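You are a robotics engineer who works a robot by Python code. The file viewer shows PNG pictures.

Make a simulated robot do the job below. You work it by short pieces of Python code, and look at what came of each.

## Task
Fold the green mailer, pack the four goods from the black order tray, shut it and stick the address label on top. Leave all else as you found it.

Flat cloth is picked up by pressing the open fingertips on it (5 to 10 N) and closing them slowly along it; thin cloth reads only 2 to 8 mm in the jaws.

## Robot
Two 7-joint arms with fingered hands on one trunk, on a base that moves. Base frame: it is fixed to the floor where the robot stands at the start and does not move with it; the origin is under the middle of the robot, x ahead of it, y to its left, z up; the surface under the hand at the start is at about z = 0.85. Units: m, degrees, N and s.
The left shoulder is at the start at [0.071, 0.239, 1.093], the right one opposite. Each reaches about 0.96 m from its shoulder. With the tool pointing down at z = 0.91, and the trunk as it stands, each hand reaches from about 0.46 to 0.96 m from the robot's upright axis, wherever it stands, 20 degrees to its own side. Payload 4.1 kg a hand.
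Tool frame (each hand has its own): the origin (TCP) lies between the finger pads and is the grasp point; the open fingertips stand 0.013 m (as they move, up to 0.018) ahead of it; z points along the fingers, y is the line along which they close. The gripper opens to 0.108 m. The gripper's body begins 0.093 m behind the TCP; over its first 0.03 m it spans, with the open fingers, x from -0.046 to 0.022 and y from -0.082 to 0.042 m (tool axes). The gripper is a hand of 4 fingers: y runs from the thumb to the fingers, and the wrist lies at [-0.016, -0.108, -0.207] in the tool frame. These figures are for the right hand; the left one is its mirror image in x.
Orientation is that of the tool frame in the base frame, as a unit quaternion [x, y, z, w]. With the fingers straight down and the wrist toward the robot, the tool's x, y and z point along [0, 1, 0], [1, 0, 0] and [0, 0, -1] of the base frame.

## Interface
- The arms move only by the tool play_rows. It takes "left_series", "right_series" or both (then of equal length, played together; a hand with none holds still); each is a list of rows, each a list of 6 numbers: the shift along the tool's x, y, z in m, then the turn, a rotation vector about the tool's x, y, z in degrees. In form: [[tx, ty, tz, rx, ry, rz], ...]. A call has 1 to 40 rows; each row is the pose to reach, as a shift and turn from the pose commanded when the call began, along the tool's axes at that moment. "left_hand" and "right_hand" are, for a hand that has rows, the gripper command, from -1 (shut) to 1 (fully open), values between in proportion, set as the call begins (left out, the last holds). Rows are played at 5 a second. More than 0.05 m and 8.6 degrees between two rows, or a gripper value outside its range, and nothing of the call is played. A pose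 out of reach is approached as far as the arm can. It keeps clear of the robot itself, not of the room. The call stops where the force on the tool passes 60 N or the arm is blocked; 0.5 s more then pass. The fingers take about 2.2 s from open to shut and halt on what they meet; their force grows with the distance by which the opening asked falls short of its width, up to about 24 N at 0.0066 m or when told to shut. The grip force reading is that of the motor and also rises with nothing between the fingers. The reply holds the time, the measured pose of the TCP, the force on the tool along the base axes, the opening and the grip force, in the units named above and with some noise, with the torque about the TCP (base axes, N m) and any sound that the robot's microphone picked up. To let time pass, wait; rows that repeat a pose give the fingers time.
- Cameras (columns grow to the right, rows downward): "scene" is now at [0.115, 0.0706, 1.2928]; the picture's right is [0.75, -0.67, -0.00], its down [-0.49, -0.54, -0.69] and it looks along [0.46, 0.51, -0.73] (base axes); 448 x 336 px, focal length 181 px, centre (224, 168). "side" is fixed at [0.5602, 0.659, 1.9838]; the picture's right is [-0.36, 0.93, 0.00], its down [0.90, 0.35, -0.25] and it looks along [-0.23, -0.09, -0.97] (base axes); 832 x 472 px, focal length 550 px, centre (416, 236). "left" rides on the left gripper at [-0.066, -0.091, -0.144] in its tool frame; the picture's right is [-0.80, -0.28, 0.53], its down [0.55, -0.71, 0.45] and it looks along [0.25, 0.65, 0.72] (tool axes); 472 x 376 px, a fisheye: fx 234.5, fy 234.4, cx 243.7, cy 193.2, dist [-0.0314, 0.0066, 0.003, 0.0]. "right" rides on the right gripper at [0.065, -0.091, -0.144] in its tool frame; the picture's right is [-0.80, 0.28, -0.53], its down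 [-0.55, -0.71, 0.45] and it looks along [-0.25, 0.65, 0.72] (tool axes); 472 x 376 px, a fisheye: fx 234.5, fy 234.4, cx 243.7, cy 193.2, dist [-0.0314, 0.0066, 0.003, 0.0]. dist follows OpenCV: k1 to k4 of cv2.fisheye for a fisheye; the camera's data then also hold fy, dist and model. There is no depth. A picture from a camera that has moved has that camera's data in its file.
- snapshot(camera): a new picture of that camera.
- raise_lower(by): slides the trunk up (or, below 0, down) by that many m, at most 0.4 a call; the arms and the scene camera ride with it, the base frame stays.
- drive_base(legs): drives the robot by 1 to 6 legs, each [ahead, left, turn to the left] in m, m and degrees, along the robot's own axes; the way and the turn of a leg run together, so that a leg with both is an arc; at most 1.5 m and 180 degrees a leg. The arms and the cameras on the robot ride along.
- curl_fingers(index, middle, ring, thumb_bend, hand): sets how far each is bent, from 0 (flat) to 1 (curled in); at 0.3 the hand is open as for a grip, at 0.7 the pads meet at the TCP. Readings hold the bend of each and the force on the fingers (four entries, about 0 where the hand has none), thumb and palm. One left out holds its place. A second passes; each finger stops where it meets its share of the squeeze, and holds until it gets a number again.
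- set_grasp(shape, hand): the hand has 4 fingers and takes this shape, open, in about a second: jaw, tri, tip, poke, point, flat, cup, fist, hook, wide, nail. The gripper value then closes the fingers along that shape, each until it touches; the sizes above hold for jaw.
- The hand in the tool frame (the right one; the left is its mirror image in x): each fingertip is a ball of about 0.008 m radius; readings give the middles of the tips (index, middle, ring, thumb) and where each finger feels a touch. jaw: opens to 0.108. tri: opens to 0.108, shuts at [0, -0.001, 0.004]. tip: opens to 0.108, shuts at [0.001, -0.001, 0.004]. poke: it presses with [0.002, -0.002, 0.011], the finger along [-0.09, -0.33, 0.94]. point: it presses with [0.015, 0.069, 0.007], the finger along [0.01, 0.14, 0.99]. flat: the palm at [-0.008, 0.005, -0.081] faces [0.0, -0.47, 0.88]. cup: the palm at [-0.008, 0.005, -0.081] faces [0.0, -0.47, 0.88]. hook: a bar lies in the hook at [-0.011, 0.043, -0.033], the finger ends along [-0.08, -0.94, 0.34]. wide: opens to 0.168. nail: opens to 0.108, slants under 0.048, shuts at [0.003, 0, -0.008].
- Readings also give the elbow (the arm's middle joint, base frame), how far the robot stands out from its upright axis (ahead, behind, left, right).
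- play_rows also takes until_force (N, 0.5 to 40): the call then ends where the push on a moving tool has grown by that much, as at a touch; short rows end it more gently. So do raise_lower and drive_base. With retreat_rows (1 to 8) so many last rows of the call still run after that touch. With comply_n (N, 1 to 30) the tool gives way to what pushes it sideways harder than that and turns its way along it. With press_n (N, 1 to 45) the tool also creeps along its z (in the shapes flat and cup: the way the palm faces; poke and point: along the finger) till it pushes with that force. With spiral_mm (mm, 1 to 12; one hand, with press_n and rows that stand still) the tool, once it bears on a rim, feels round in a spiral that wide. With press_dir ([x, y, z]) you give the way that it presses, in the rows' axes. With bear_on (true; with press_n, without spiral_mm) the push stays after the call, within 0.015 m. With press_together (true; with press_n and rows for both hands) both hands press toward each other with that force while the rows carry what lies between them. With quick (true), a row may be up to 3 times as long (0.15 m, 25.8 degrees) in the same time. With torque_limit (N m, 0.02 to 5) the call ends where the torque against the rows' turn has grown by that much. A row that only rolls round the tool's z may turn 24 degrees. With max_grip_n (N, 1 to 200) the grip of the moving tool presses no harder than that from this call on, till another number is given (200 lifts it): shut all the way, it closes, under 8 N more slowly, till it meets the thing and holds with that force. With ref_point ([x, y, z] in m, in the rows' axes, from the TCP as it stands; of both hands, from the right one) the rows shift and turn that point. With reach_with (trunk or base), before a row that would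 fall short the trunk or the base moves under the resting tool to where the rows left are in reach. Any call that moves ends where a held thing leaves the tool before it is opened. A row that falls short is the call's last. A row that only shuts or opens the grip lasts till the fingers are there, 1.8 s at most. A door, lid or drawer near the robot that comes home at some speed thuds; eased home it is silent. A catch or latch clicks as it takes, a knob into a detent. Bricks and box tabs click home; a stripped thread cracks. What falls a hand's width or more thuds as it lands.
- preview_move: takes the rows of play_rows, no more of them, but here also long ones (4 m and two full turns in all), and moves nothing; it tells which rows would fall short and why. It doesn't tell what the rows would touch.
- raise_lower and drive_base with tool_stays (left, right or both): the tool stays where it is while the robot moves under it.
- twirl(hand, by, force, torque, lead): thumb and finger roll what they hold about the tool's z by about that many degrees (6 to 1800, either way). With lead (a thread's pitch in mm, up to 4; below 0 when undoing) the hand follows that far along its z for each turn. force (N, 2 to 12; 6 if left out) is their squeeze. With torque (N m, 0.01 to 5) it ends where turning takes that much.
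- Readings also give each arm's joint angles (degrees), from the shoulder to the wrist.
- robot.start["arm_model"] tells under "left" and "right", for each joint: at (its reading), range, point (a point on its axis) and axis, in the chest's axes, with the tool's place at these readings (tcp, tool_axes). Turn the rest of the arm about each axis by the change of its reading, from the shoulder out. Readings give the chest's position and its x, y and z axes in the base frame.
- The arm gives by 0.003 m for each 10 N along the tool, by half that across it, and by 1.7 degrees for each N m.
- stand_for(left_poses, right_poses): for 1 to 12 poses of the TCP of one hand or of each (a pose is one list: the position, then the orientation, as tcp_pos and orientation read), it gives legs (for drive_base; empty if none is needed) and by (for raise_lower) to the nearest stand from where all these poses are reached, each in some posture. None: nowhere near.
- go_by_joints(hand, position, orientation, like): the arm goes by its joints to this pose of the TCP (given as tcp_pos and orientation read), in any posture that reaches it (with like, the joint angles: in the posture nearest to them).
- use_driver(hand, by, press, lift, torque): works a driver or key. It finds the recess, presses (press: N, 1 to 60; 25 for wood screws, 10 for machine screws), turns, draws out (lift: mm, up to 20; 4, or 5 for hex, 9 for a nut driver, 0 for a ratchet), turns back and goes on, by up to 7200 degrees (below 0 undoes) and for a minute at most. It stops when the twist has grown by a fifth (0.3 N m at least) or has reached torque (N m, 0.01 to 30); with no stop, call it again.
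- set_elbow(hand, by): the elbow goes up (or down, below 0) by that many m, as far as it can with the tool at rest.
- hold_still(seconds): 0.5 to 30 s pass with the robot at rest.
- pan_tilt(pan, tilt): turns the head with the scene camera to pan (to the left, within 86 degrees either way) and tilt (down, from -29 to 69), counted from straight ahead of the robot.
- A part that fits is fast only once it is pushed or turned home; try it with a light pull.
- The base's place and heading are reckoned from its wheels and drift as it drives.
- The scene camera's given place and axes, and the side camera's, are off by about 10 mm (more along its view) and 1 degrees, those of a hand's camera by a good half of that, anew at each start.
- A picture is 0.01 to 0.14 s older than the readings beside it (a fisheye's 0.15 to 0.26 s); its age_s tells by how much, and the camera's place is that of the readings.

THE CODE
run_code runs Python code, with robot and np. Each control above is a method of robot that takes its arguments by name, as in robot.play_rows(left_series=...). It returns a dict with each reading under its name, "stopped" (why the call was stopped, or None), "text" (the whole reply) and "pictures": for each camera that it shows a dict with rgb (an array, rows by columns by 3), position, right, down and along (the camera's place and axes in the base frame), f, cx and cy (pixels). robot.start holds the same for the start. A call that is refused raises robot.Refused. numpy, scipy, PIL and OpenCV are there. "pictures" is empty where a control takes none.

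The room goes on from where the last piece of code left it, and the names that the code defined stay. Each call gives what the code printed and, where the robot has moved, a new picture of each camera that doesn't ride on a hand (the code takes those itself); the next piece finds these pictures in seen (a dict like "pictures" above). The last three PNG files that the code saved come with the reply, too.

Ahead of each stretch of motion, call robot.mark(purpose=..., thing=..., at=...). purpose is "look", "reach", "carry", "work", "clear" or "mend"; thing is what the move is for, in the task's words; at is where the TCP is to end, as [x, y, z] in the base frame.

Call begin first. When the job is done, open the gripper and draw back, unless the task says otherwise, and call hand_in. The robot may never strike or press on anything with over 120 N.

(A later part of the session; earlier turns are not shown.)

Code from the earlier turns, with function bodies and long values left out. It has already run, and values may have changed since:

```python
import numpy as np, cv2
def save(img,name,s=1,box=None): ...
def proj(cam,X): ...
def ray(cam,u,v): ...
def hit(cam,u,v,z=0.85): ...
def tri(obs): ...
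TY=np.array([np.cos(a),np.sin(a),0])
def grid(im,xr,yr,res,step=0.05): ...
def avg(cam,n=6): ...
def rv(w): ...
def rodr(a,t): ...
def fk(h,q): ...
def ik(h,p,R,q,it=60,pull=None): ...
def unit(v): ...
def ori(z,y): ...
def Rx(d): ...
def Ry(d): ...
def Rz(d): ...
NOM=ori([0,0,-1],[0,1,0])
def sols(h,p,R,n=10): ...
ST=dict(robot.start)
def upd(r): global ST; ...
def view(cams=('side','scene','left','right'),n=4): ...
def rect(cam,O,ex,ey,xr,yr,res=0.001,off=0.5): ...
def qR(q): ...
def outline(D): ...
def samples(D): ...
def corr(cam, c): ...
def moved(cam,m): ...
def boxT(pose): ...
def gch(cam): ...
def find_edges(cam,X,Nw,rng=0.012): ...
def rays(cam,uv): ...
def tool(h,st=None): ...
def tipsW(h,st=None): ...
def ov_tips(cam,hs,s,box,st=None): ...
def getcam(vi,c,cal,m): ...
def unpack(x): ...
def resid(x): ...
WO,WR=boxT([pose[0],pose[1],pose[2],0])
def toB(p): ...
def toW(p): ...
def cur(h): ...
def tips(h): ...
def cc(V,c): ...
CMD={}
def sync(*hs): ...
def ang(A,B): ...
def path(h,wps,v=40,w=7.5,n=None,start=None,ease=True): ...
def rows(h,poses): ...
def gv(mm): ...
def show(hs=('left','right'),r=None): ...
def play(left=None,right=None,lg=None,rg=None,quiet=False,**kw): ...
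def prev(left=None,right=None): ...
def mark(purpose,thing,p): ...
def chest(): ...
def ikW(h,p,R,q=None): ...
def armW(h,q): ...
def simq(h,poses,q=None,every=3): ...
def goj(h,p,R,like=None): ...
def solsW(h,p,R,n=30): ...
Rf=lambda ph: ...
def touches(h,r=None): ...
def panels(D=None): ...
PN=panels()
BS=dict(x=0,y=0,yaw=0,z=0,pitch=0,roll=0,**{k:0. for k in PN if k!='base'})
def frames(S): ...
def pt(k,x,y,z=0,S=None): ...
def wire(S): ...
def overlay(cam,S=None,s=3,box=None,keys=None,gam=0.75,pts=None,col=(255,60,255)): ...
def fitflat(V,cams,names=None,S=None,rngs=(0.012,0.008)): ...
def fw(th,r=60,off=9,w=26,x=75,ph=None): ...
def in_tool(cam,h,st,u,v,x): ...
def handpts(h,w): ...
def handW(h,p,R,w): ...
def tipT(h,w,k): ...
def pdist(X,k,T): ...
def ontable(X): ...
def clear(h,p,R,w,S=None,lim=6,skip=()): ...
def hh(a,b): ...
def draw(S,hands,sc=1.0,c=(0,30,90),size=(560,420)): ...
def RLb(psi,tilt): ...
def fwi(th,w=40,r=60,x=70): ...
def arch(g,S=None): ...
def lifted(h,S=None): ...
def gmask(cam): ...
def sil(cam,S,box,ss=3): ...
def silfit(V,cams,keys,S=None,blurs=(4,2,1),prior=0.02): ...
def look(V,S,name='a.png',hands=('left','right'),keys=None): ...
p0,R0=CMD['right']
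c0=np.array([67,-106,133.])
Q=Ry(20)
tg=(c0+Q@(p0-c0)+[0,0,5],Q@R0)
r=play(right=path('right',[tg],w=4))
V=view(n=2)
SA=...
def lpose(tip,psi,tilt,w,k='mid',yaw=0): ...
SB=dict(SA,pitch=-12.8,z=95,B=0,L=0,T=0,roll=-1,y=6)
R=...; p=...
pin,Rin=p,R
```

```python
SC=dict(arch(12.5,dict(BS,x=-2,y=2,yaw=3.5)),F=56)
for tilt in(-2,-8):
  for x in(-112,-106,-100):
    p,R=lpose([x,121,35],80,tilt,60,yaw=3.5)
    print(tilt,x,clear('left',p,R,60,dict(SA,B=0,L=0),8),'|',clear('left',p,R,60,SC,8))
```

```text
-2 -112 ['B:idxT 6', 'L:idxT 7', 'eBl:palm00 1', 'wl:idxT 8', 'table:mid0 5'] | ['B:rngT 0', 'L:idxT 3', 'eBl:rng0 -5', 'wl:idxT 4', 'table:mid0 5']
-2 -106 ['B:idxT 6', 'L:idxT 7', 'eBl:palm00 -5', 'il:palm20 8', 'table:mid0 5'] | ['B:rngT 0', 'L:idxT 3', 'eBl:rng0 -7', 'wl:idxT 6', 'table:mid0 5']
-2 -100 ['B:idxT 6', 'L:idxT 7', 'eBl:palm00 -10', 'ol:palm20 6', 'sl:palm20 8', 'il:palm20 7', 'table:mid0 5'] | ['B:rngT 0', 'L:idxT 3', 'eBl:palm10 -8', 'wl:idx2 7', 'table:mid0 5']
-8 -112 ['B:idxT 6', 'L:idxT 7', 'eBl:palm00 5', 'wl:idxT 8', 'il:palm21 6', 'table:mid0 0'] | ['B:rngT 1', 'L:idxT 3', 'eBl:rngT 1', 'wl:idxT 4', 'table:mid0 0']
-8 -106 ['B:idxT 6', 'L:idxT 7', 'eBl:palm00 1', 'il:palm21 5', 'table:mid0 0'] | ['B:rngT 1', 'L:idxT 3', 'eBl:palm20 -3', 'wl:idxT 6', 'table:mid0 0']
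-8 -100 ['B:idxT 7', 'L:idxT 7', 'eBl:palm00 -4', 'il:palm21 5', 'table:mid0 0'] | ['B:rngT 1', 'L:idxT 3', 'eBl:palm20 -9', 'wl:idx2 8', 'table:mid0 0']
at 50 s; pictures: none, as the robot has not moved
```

```python
pa=lpose([-208,115,38],80,-6,60,yaw=3.5);pb=lpose([-107,121,38],80,-6,60,yaw=3.5)
pl=path('left',[pa],n=4)+path('left',[pb],v=20,start=pa)
mark('reach','back wall of the green mailer',pb[0])
r=play(left=pl,lg=60)
p0,R0=CMD['right'];tg=(p0+[0,-4,-96],R0)
mark('carry','set the green mailer down on the left fingers',tg[0])
r=play(right=path('right',[tg],v=14));show(('left',));print(touches('right',r),touches('left',r))
V=view(n=2)
SA=silfit(V,['side','scene','left'],['x','y','z','yaw','pitch','roll','F','B','L'],SC,blurs=(8,4,2,1))
look(V,SA)
```

```text
| time: 52.6
  | left_touch: [-, [0.0106, 0.0693, -0.0402], -, -]
  | right_touch: [[0.0074, 0.0029, 0.0025], -, -, [0.0014, 0.0002, 0.0046]]
  | left joints allow a turn about the tool's z of: [150.0, -70.0]
left p [-114.9  123.7   72.1] dcmd [ 0.4 -0.  -4.4] 0.7 F [-0.4 -0.5  0.3] w 59.7 ff [0.2, 0.5, 0.0, 0.0, 0.0, 0.0] q [29, 26, -11, 89, 83, -78, 112]
   tips [[-107.1, 138.9, 36.8], [-106.4, 120.5, 33.8], [-109.4, 103.9, 30.1], [-116.8, 113.6, 109.5]]
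  | time: 54.9
  | left_touch: [[-0.008, 0.031, 0.0048], [0.0105, 0.0682, -0.0405], -, -]
  | right_touch: [[0.0076, 0.002, 0.0037], -, [-0.0284, 0.0119, 0.0002], [0.0036, 0.0005, 0.0031]]
  | right joints allow a turn about the tool's z of: [10.0, -230.0]
right p [  72.7 -110.3   39.4] dcmd [1.9 2.  1. ] 0.5 F [ 0.2 -0.4  0.8] w 5.2 ff [7.7, 0.0, 0.6, 0.0, 8.6, 0.0] q [-30, -1, -23, 110, -32, 25, 61]
   tips [[64.8, -109.4, 48.8], [81.7, -93.6, 46.0], [96.1, -86.5, 37.7], [67.9, -112.7, 34.8]]
left p [-114.5  123.9   72. ] dcmd [ 0.8  0.1 -4.5] 0.8 F [ 0.2 -0.2 -0.6] w 59.6 ff [0.7, 0.3, 0.0, 0.0, 0.0, 0.7] q [29, 26, -11, 89, 83, -78, 112]
   tips [[-107.4, 139.3, 37.9], [-105.8, 120.6, 34.7], [-109.0, 104.1, 30.0], [-116.4, 113.8, 109.4]]
[array([  65.6, -110.3,   44.5]), None, array([ 94.6, -90.1,  32. ]), array([  68.3, -109.7,   41.1])] [array([-107.4,  137.3,   43.4]), array([-147.2,  122.4,   -1. ]), None, None]
{'x': -6.1, 'y': 11.1, 'z': 32.0, 'yaw': 2.8, 'pitch': 8.1, 'roll': 5.3, 'F': 35.0, 'B': -10.1, 'L': 8.6}
at 55 s; pictures: scene, side, a.png, ha.png
```

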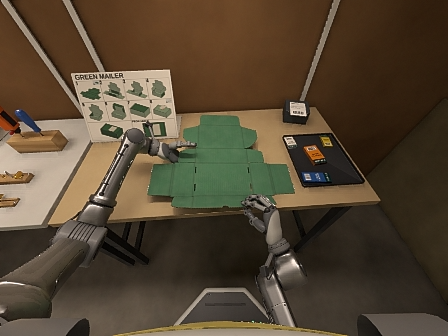

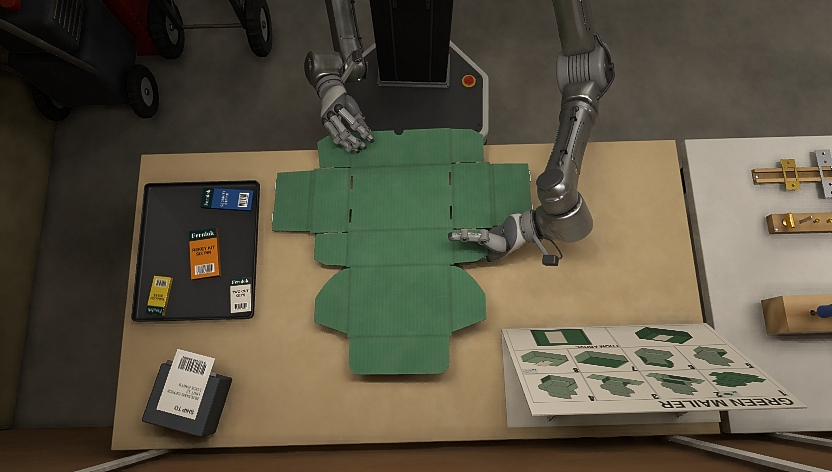

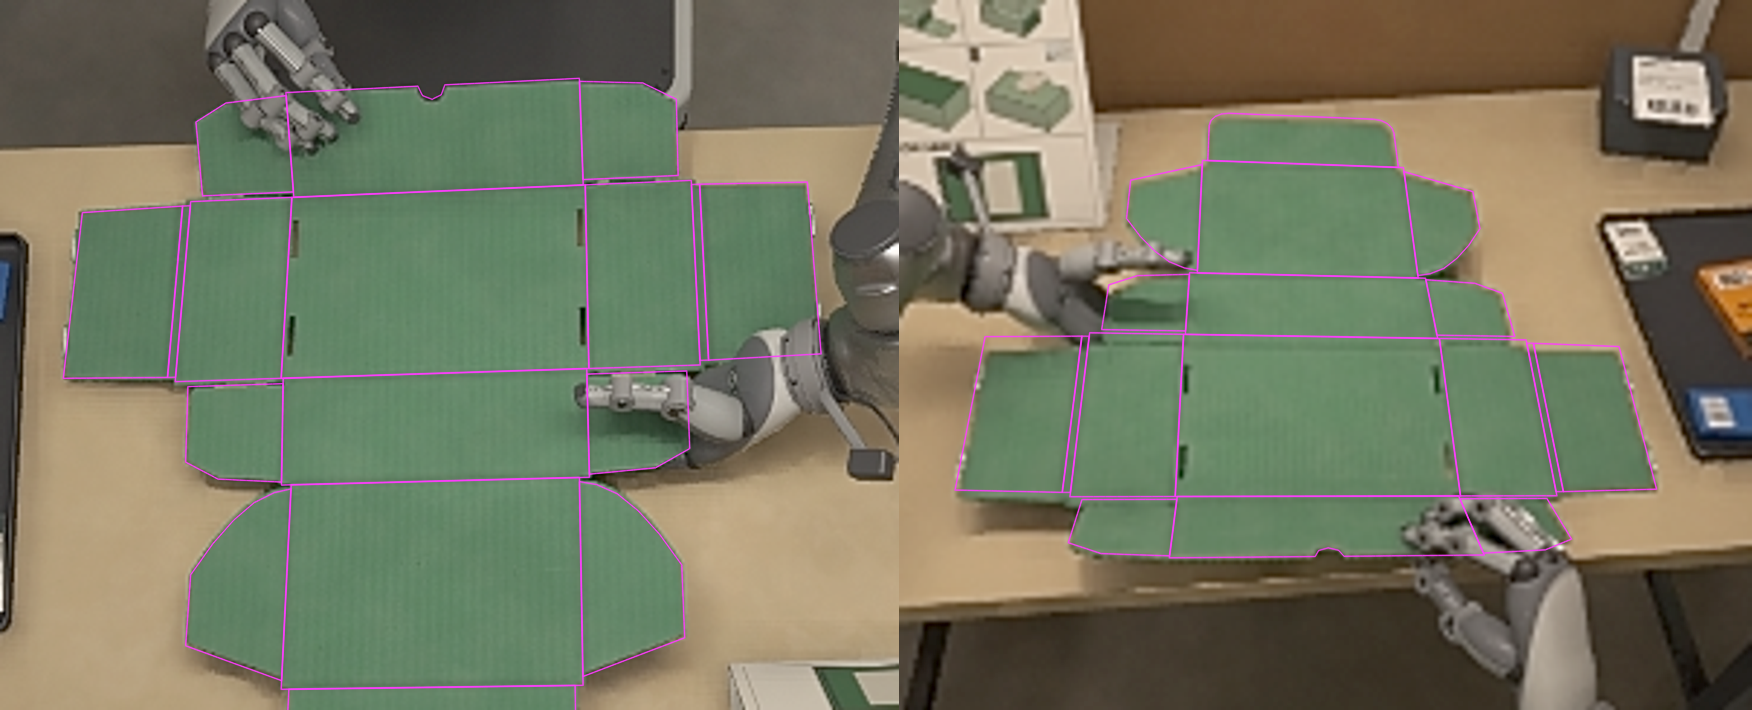

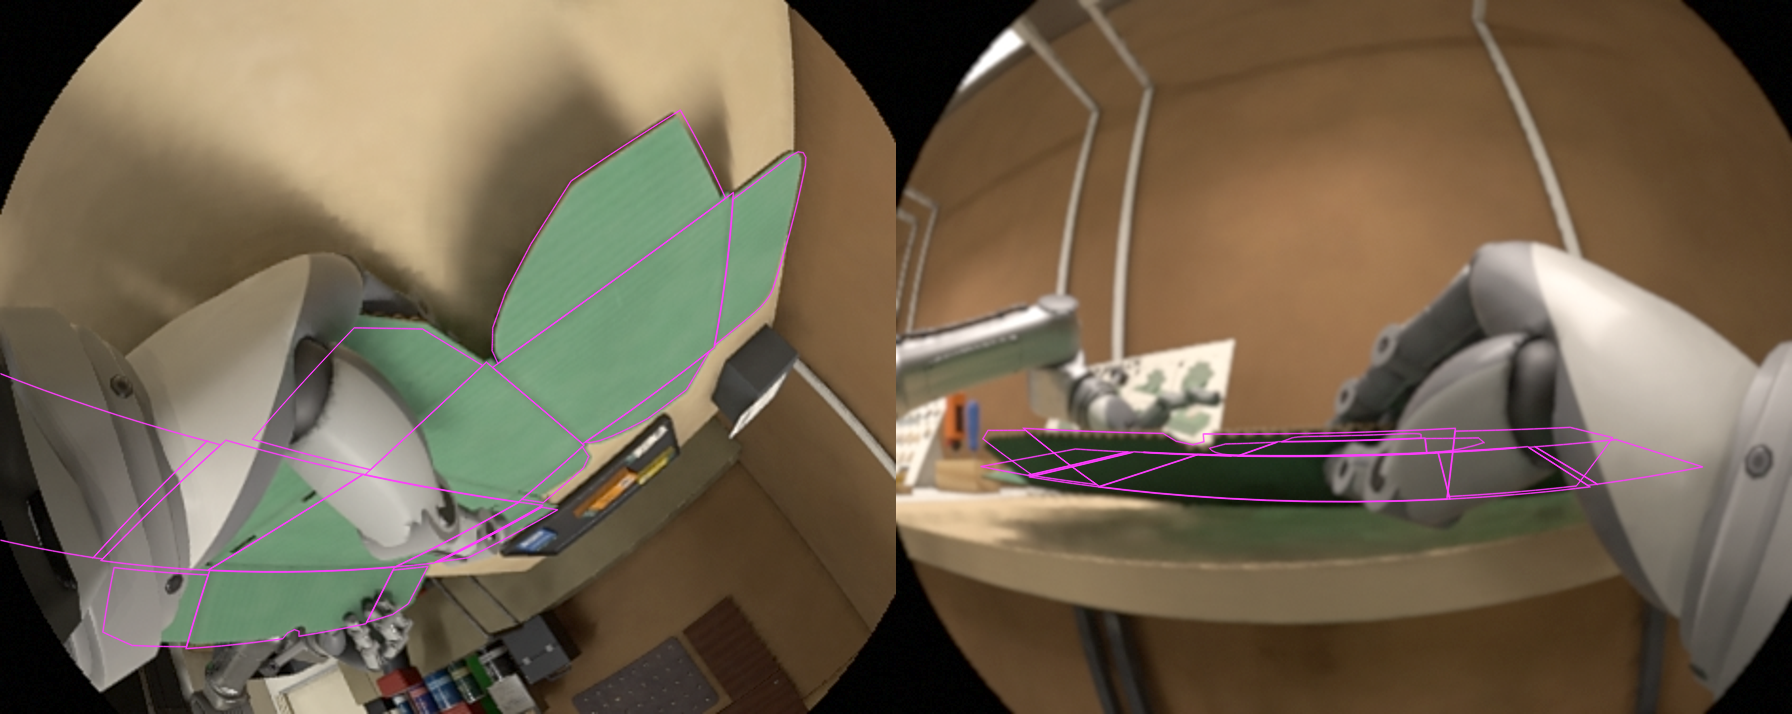

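```python
RH=Rz(3)@Rx(3)@Ry(4)@NOM
pr=path('right',[([58,-100,48],Rx(30)@Ry(30)@NOM),([25,-82,42],RH)],v=20,w=6.5)
print(len(pr))
for i,(p,R) in enumerate(pr): print(i,p.round(),clear('right',p,R,min(108,5+i*10),dict(SC,y=8,F=75),6))
mark('reach','base of the green mailer',[25,-82,12])
r=play(right=pr,rg=108);show(('left',))
V=view(n=2)
SA=silfit(V,['side','scene','left'],['x','y','z','yaw','pitch','roll','F','B'],dict(SC,y=8,F=65),blurs=(8,4,2,1))
look(V,SA)
```

```text
13
0 [  70. -111.   40.] ['F:mid1 -7', 'eFr:rng1 -2']
1 [  69. -109.   43.] ['F:rng1 -9', 'eFr:rng1 -9']
2 [  67. -107.   45.] ['F:midT -8', 'eFr:rng1 -5']
3 [  64. -105.   47.] ['F:rngT -2', 'eFr:rng1 2']
4 [  61. -103.   48.] ['F:rngT 5']
5 [  58. -100.   48.] []
6 [ 55. -98.  48.] []
7 [ 50. -95.  48.] []
8 [ 45. -92.  47.] []
9 [ 39. -89.  46.] []
10 [ 32. -86.  44.] []
11 [ 27. -83.  43.] []
12 [ 25. -82.  42.] []
  | time: 58.0
  | left_touch: [[-0.0088, 0.0304, 0.0068], -, -, -]
  | right joints allow a turn about the tool's z of: [30.0, -340.0]
right p [ 26.3 -81.2  42.2] dcmd [1.3 0.8 0.2] 0.4 F [0.5 0.4 0. ] w 105.8 ff [0.1, 0.0, 0.0, 0.0, 0.1, 0.0] q [16, 11, -52, 130, -13, -104, 54]
   tips [[13.7, -19.9, 41.3], [33.0, -18.1, 41.5], [51.3, -17.4, 43.4], [36.4, -141.4, 36.6]]
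left p [-114.6  123.9   71.8] dcmd [ 0.7  0.2 -4.7] 0.8 F [-0.5 -0.9 -0.2] w 60.1 ff [0.6, 0.0, 0.1, 0.0, 0.1, 0.0] q [29, 26, -11, 89, 83, -78, 112]
   tips [[-105.9, 139.8, 36.4], [-105.7, 121.7, 33.5], [-109.2, 104.0, 29.8], [-116.5, 113.8, 109.2]]
{'x': -5.6, 'y': 9.1, 'z': 27.1, 'yaw': 2.5, 'pitch': 11.0, 'roll': 4.5, 'F': 46.5, 'B': -5.9}
at 58 s; pictures: scene, side, a.png, ha.png
```

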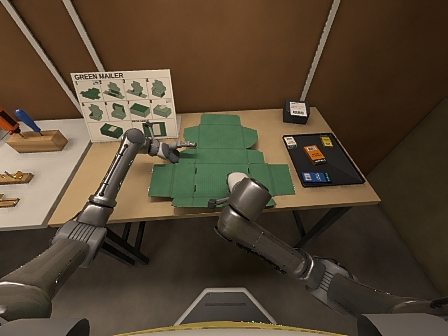

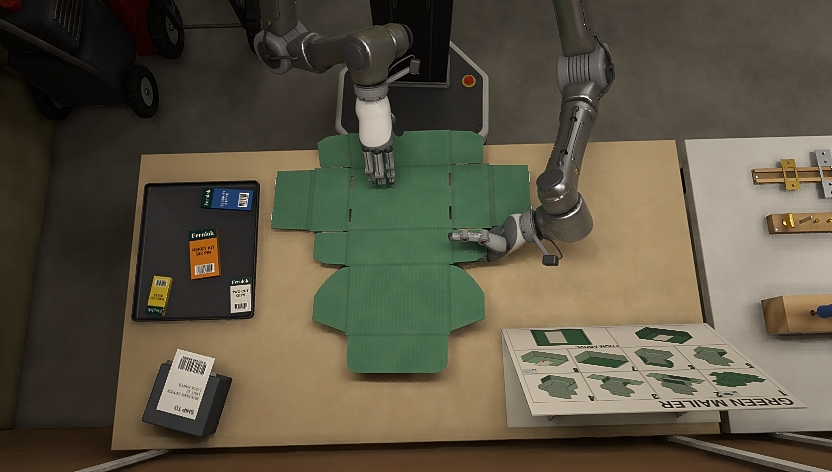

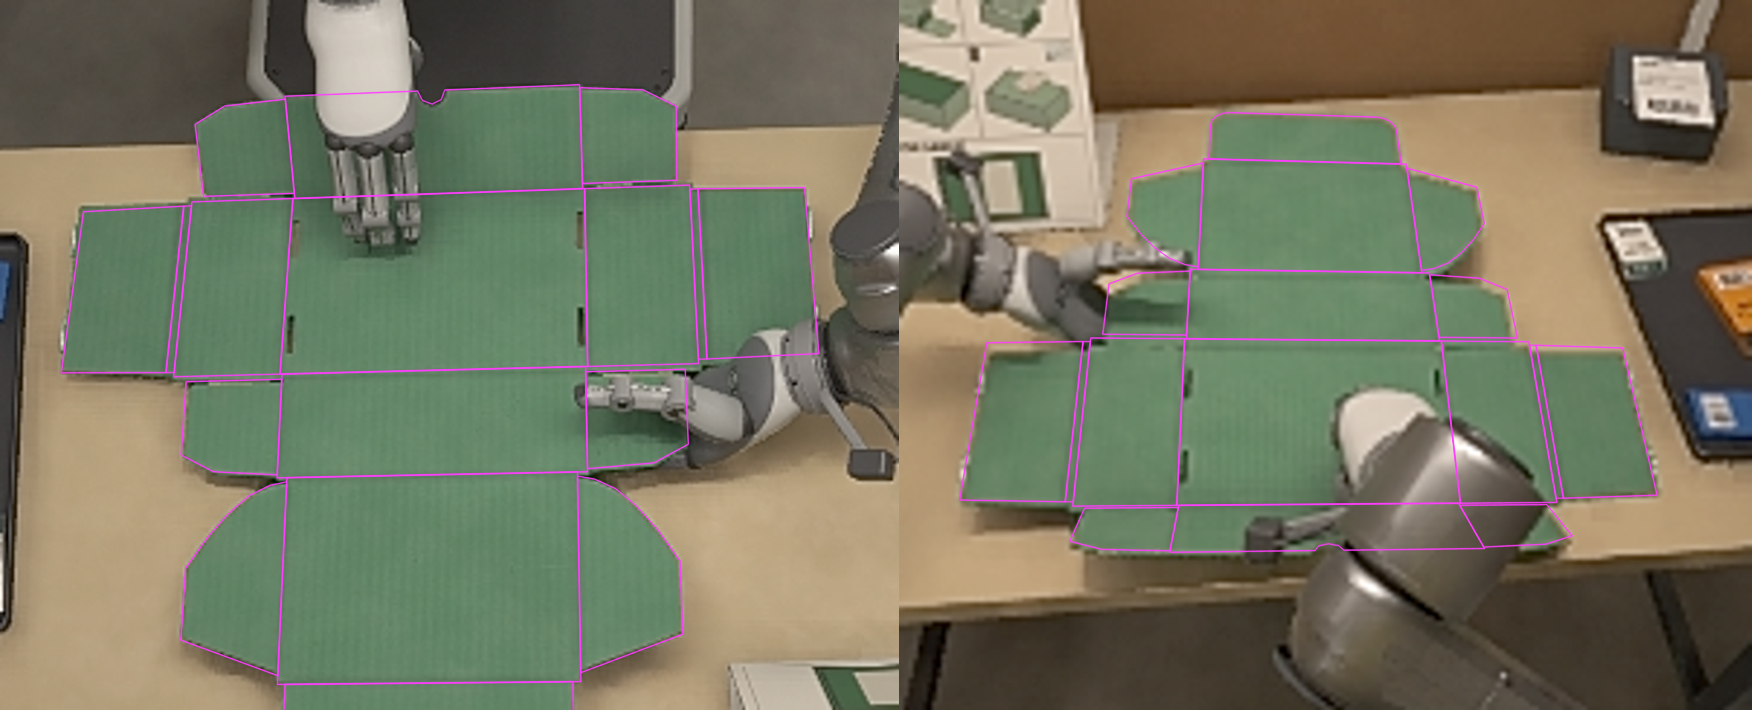

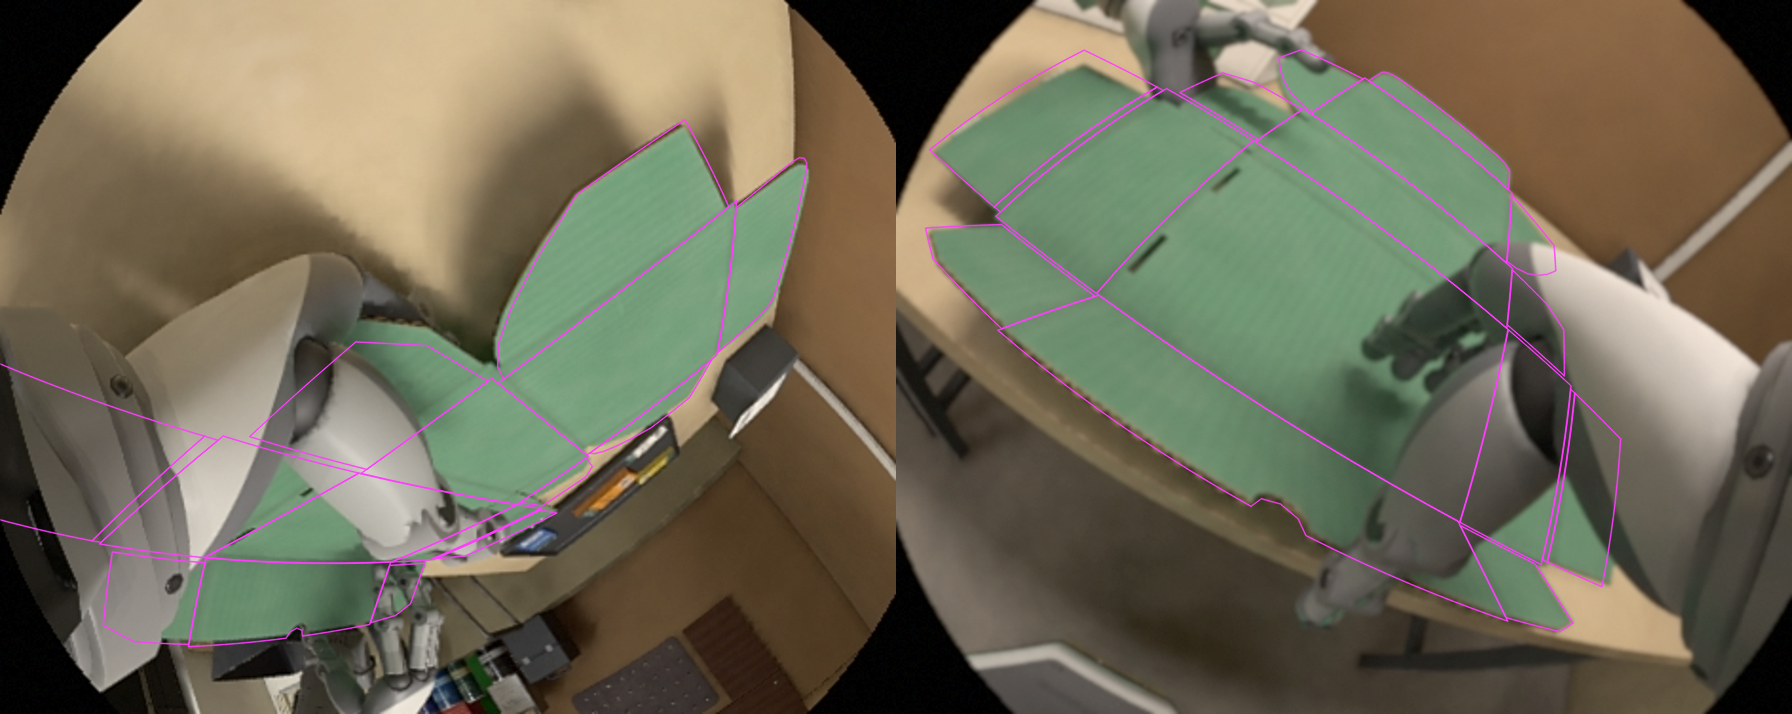

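```python
SF=dict(BS,x=-5,y=10.5,yaw=2.5,F=46)
def bw(th,psi,ty,tx,w,r,x=-97,S=None):
    S=S or SF;t=np.radians(th);Y=Rz(S['yaw']);u=Y@[0,np.cos(t),np.sin(t)];n=Y@[0,np.sin(t),-np.cos(t)];ex=Y[:,0]
    R=Y@RLb(psi,0)@Ry(ty)@Rx(tx)
    T=np.array([R@tipT('left',w,k) for k in('idx','mid','rng')])
    return pt('base',0,74,0,S)+ex*(x-(T@ex).min())+u*(r-T[2]@u)+n*(8.8-(T@n).min()),R
print(RLb(0,0)@Ry(20)[:,2],RLb(90,0)@Rx(10)[:,2])
BW=[(50,48,10,3,60,38),(65,32,15,3,60,38),(80,17,21,3,60,38),(95,4,26,3,60,40),(110,-7,30,3,60,44),(125,-15,33,3,60,48),(135,-19,35,3,60,52),(143,-22,36,3,60,55)]
hold=(np.array([22,-87,10.5]),RH)
for a_ in BW:
    p,R=bw(*a_,x=-104);S=dict(SF,B=a_[0]);print(a_[0],p.round(),clear('left',p,R,a_[4],S,6),'| R',clear('right',*hold,108,S,5,skip=['base']),hh((p,R,a_[4]),(*hold,108)))
simq('left',[bw(*a_) for a_ in BW],every=1)
save(np.vstack([draw(dict(SF,B=a_[0]),[('left',*bw(*a_,x=-104),a_[4]),('right',*hold,108)],0.9,(-60,0,100)) for a_ in(BW[0],BW[3],BW[-1])]),'a.png')
```

```text
[ 0.93969262  0.         -0.34202014] [ 9.84807753e-01 -1.06328842e-17  1.73648178e-01]
50 [-110.  106.   71.] ['B:rngT 0', 'L:idxT 6', 'eBl:rng0 -3'] | R ['table:midT 1'] thbT-idx0 157
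65 [-107.   86.   75.] ['B:rngT -0', 'L:idxT 5', 'eBl:rng0 -3'] | R ['table:midT 1'] thbT-idx0 137
80 [-104.   67.   73.] ['B:rngT 0', 'L:idxT 6', 'eBl:rng0 -3'] | R ['table:midT 1'] thbT-idx0 119
95 [-101.   50.   70.] ['B:rngT 0', 'eBl:rng0 0', 'wl:palm00 2'] | R ['table:midT 1'] thbT-idx0 106
110 [-98.  33.  65.] ['B:rngT 0', 'eBl:rngT 1', 'wl:palm00 -7'] | R ['table:midT 1'] thbT-idx1 97
125 [-96.  17.  59.] ['B:rngT -0', 'eBl:rngT 1', 'wl:palm00 -10'] | R ['table:midT 1'] thbT-idx1 92
135 [-95.   6.  54.] ['B:rngT 0', 'eBl:rngT 1', 'wl:thb0 -8'] | R ['table:midT 1'] thbT-idx1 89
143 [-94.  -2.  48.] ['B:rngT -0', 'eBl:rngT 1', 'wl:thb0 -17'] | R ['L:palm00 -5', 'T:wrist0 -18', 'table:midT 1'] thbT-idx1 88
0 [26, 26, -13, 96, 75, -70, 84] elbow [-380. -284.   96.] 
1 [21, 26, -14, 103, 71, -64, 73] elbow [-385. -310.   84.] 
2 [17, 27, -16, 109, 64, -58, 63] elbow [-390. -336.   74.] 
3 [13, 27, -18, 114, 57, -53, 55] elbow [-390. -365.   63.] 
4 [9, 26, -19, 118, 49, -47, 48] elbow [-386. -395.   53.] 
5 [5, 25, -21, 121, 44, -42, 42] elbow [-380. -423.   45.] 
6 [2, 24, -22, 122, 40, -39, 39] elbow [-374. -441.   40.] 
7 [0, 23, -23, 123, 38, -37, 37] elbow [-371. -456.   37.]
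at 58 s; pictures: a.png
```

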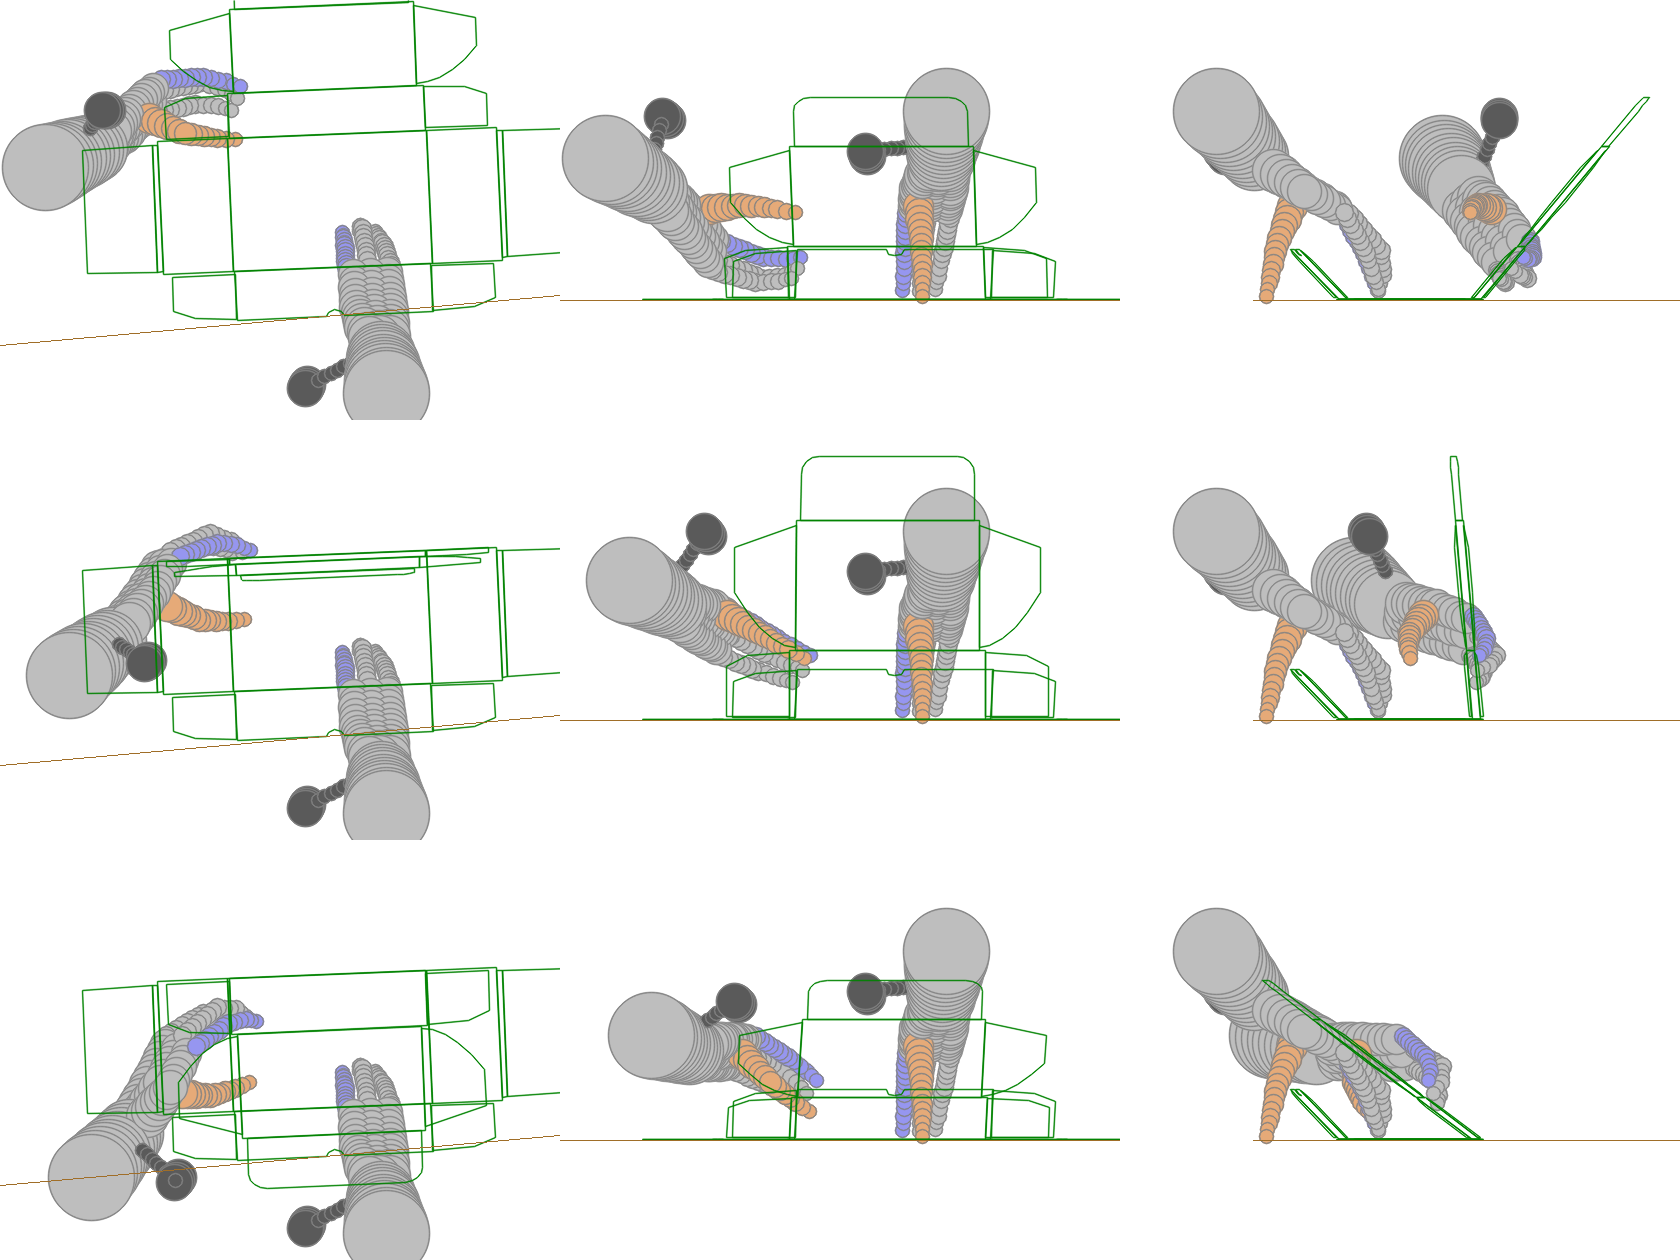

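```python
from scipy.optimize import minimize
def dists(h,p,R,w,S,keys=None):
    X,r,N=handW(h,p,R,w);T=frames(S);d={k:pdist(X,k,T)-r for k in (keys or PN)};d['table']=X[:,2]-r;return d,np.array(N)
def optbw(th,w,x0):
    S=dict(SF,B=th)
    def f(x):
        p,R=bw(th,*x[:3],w,x[3],x=-105);d,N=dists('left',p,R,w,S,['L','eBl','wl','eFl','F','B']);far=~np.isin(N,['idxT','midT','rngT','idx2','mid2','rng2'])
        c=0
        for k,v in d.items(): c+=(np.maximum(0,(12 if k=='table' else 7)-v[far])**2).sum()
        return c+0.01*((x[:3]-x0[:3])**2).sum()+0.08*(x[3]-x0[3])**2
    s=minimize(f,x0,method='Nelder-Mead',options=dict(xatol=.3,fatol=.05,initial_simplex=np.vstack([x0,x0+6*np.eye(4)])));return s.x,s.fun
x=np.array([48,10,6,38.]);BW=[]
for th in(50,65,80,95,110,125,138,150):
    x0=x.copy();x0[0]=max(98-th,x[0]-8) if th>80 else 98-th;x0[3]=38+max(0,th-80)*.25
    x,fv=optbw(th,60,x0);p,R=bw(th,*x[:3],60,x[3],x=-105);BW.append((th,*x[:3],60,x[3]));print(th,x.round(),round(fv,1),p.round(),clear('left',p,R,60,dict(SF,B=th),8))
simq('left',[bw(*a_) for a_ in BW],every=1)
save(np.vstack([draw(dict(SF,B=a_[0]),[('left',*bw(*a_,x=-105),a_[4])],0.9,(-100,0,100)) for a_ in(BW[0],BW[4],BW[-1])]),'a.png')
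```

```text
50 [49. 24. 12. 40.] 2.6 [-111.  109.   72.] ['B:rngT 0', 'L:idxT 6', 'eBl:rngT 1']
65 [33. 24. 13. 38.] 0.0 [-110.   89.   76.] ['B:rngT 0', 'L:idxT 6', 'eBl:rngT 1']
80 [18. 24. 13. 38.] 0.0 [-109.   69.   75.] ['B:rngT -0', 'L:idxT 6', 'eBl:rngT 1']
95 [10. 24. 13. 42.] 0.0 [-109.   54.   78.] ['B:rngT 0', 'eBl:rngT 1']
110 [ 1. 23. 13. 45.] 0.0 [-108.   36.   76.] ['B:rngT -0', 'eBl:rngT 1', 'wl:thb0 7']
125 [-9. 20. 12. 49.] 0.2 [-109.   18.   69.] ['B:rngT -0', 'eBl:rngT 1', 'wl:thb0 7']
138 [-19.  17.  12.  52.] 0.1 [-110.    3.   58.] ['B:rngT -0', 'eBl:rngT 1', 'wl:thb0 7']
150 [-30.  15.  17.  55.] 0.4 [-113.  -10.   43.] ['B:rngT -0', 'eBl:rngT 1', 'wl:thb0 7']
0 [36, 27, -15, 80, 86, -83, 71] elbow [-371. -222.  139.] 
1 [30, 28, -14, 92, 82, -76, 64] elbow [-384. -258.  116.] 
2 [23, 27, -13, 101, 77, -69, 55] elbow [-390. -298.   93.] 
3 [20, 27, -13, 106, 74, -65, 50] elbow [-392. -322.   81.] 
4 [15, 26, -12, 111, 73, -60, 43] elbow [-390. -353.   68.] 
5 [9, 24, -10, 113, 77, -53, 29] elbow [-381. -393.   51.] 
6 [5, 23, -8, 112, 86, -49, 11] elbow [-375. -418.   43.] 
7 [5, 24, -7, 107, 98, -52, -8] elbow [-379. -418.   45.]
at 58 s; pictures: a.png
```

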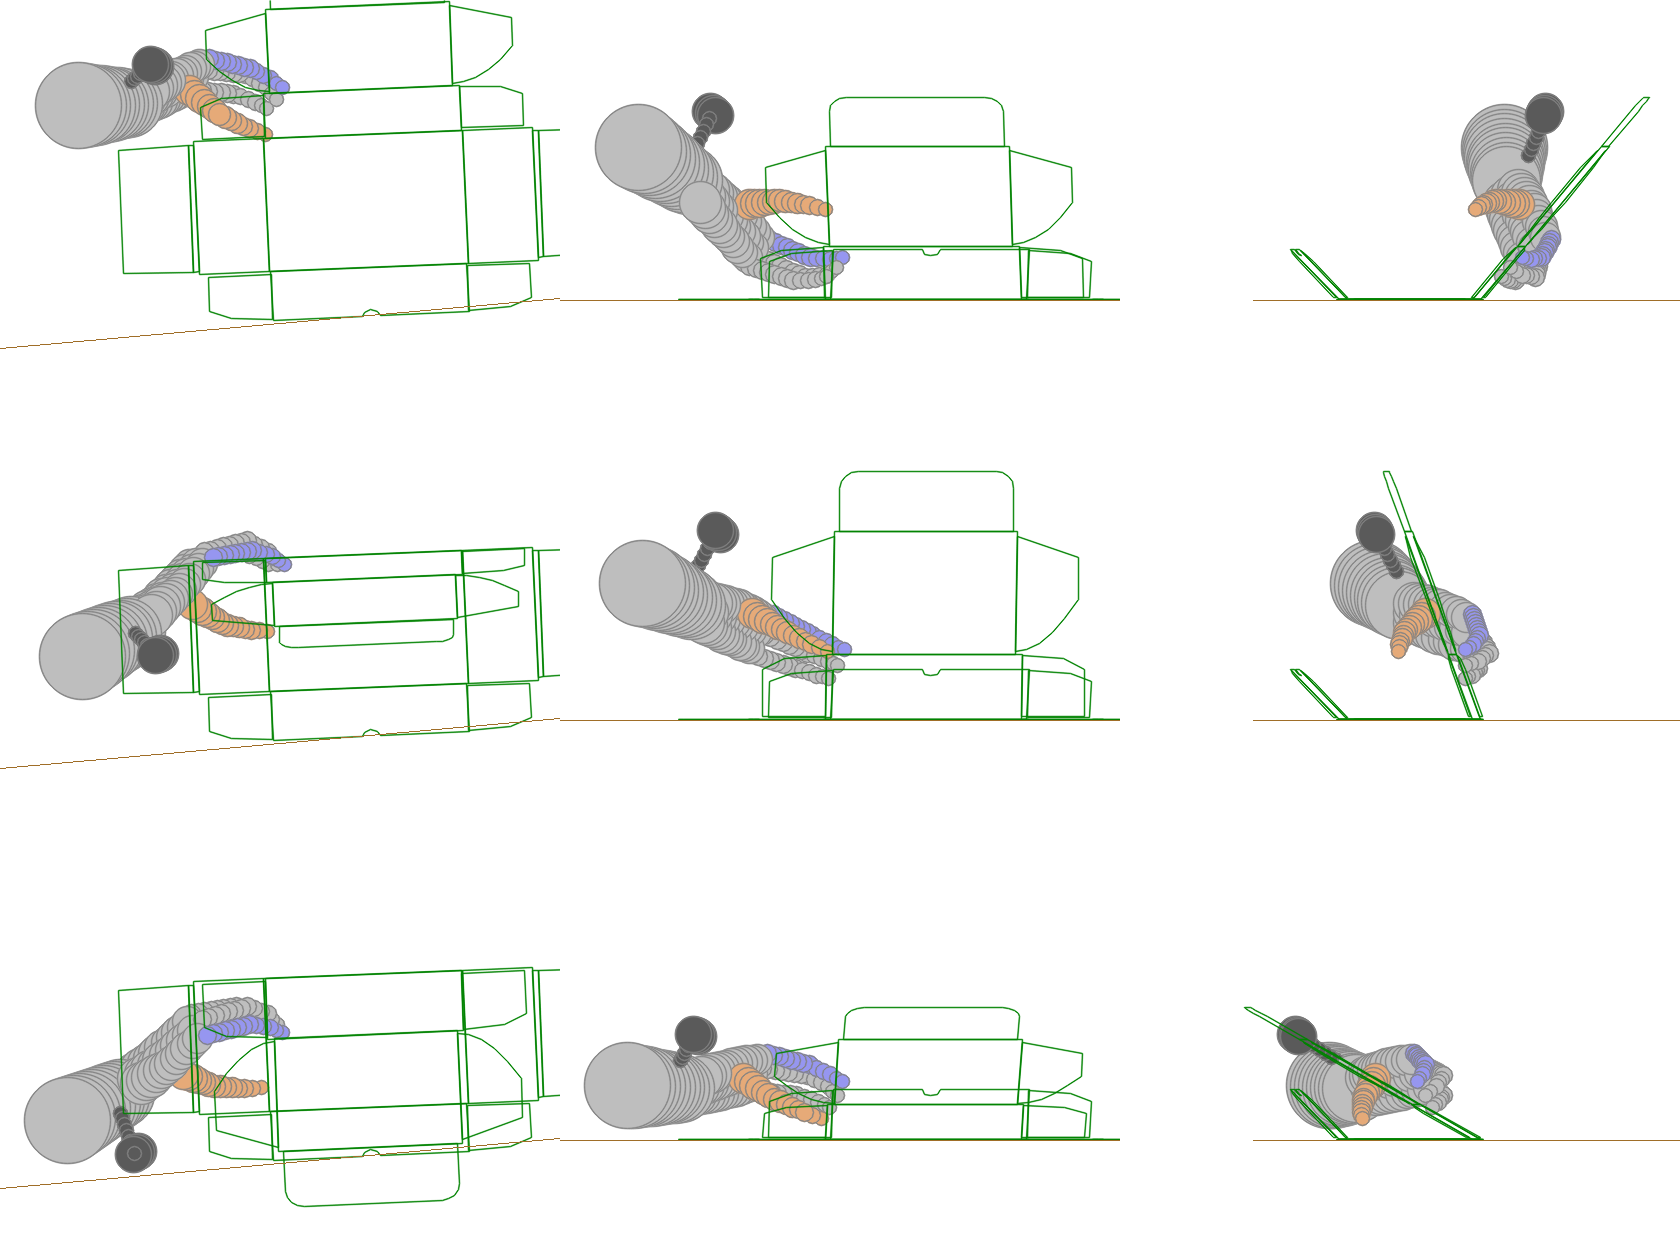

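```python
def forearm(h,q):
    c,A=chest();p,R,pts,axs=fk(h,q);P_=toW(c+pts@A.T);a=(axs@A.T@WR)[4];foot=P_[4]+a*((P_[5]-P_[4])@a)
    X=np.vstack([np.linspace(P_[3],P_[4],4),np.linspace(P_[4],foot,9)]);return X
def armlow(h,poses,q=None):
    q=ST[h+'_joint angles'] if q is None else q;o=[]
    for p,R in poses:
        q,e=ikW(h,p,R,q);X=forearm(h,q);Bq=toB(X);dy=np.maximum(0,(0.278-Bq@TY)*1000);d=np.where(dy>0,np.hypot(dy,np.maximum(X[:,2],0)),X[:,2])-42;o.append(int(d.min()) if e<1e-3 else None)
    return o
print(armlow('left',[bw(*a_) for a_ in BW]))
pl=path('left',[bw(*BW[0],x=-105)],n=8)
pl=[CMD['left']]*2+pl
pr=path('right',[([22,-87,24],RH),([22,-87,4.5],RH)],n=8)
mark('work','hold the base and raise the back wall of the green mailer',pl[-1][0])
r=play(left=pl,right=pr);print(touches('left',r),touches('right',r))
V=view(n=2)
SA=silfit(V,['side','scene','left','right'],['x','y','yaw','pitch','z','F','B','L','eBl'],dict(SF,B=50),blurs=(8,4,2,1))
look(V,SA)
```

```text
[102, 90, 80, 83, 86, 83, 71, 56]
  | time: 60.5
  | left_touch: [[-0.0097, 0.0334, 0.0041], -, -, -]
  | right_touch: [-, [-0.0152, 0.0652, 0.0121], -, -]
  | left joints allow a turn about the tool's z of: [90.0, -70.0]
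  | right joints allow a turn about the tool's z of: [40.0, -340.0]
left p [-110.7  109.3   67.7] dcmd [-0.1 -0.  -4.8] 0.5 F [-3.5  4.4 -3.8] w 60.6 ff [5.3, 0.1, 0.0, 0.0, 0.0, 0.0] q [36, 27, -15, 80, 86, -83, 71]
   tips [[-97.8, 137.6, 40.4], [-105.1, 121.8, 31.8], [-114.6, 112.9, 21.2], [-117.0, 83.5, 96.0]]
right p [ 23.1 -85.8  15.8] dcmd [ 1.1  1.2 11.3] 2.8 F [ 1.3 -4.8 20.8] w 105.7 ff [0.0, 20.4, 0.1, 0.0, 0.0, 0.0] q [14, 13, -56, 127, -17, -98, 57]
   tips [[10.7, -24.4, 17.6], [30.0, -22.7, 17.9], [48.4, -22.1, 19.8], [33.1, -145.7, 7.6]]
[array([-97.9, 134.1,  46.5]), None, None, None] [None, array([ 34.6, -19. ,   9.3]), None, None]
{'x': -4.2, 'y': 10.6, 'yaw': 2.0, 'pitch': 9.8, 'z': 13.5, 'F': 43.6, 'B': 13.4, 'L': -2.4, 'eBl': -1.6}
at 61 s; pictures: scene, side, a.png, ha.png
```

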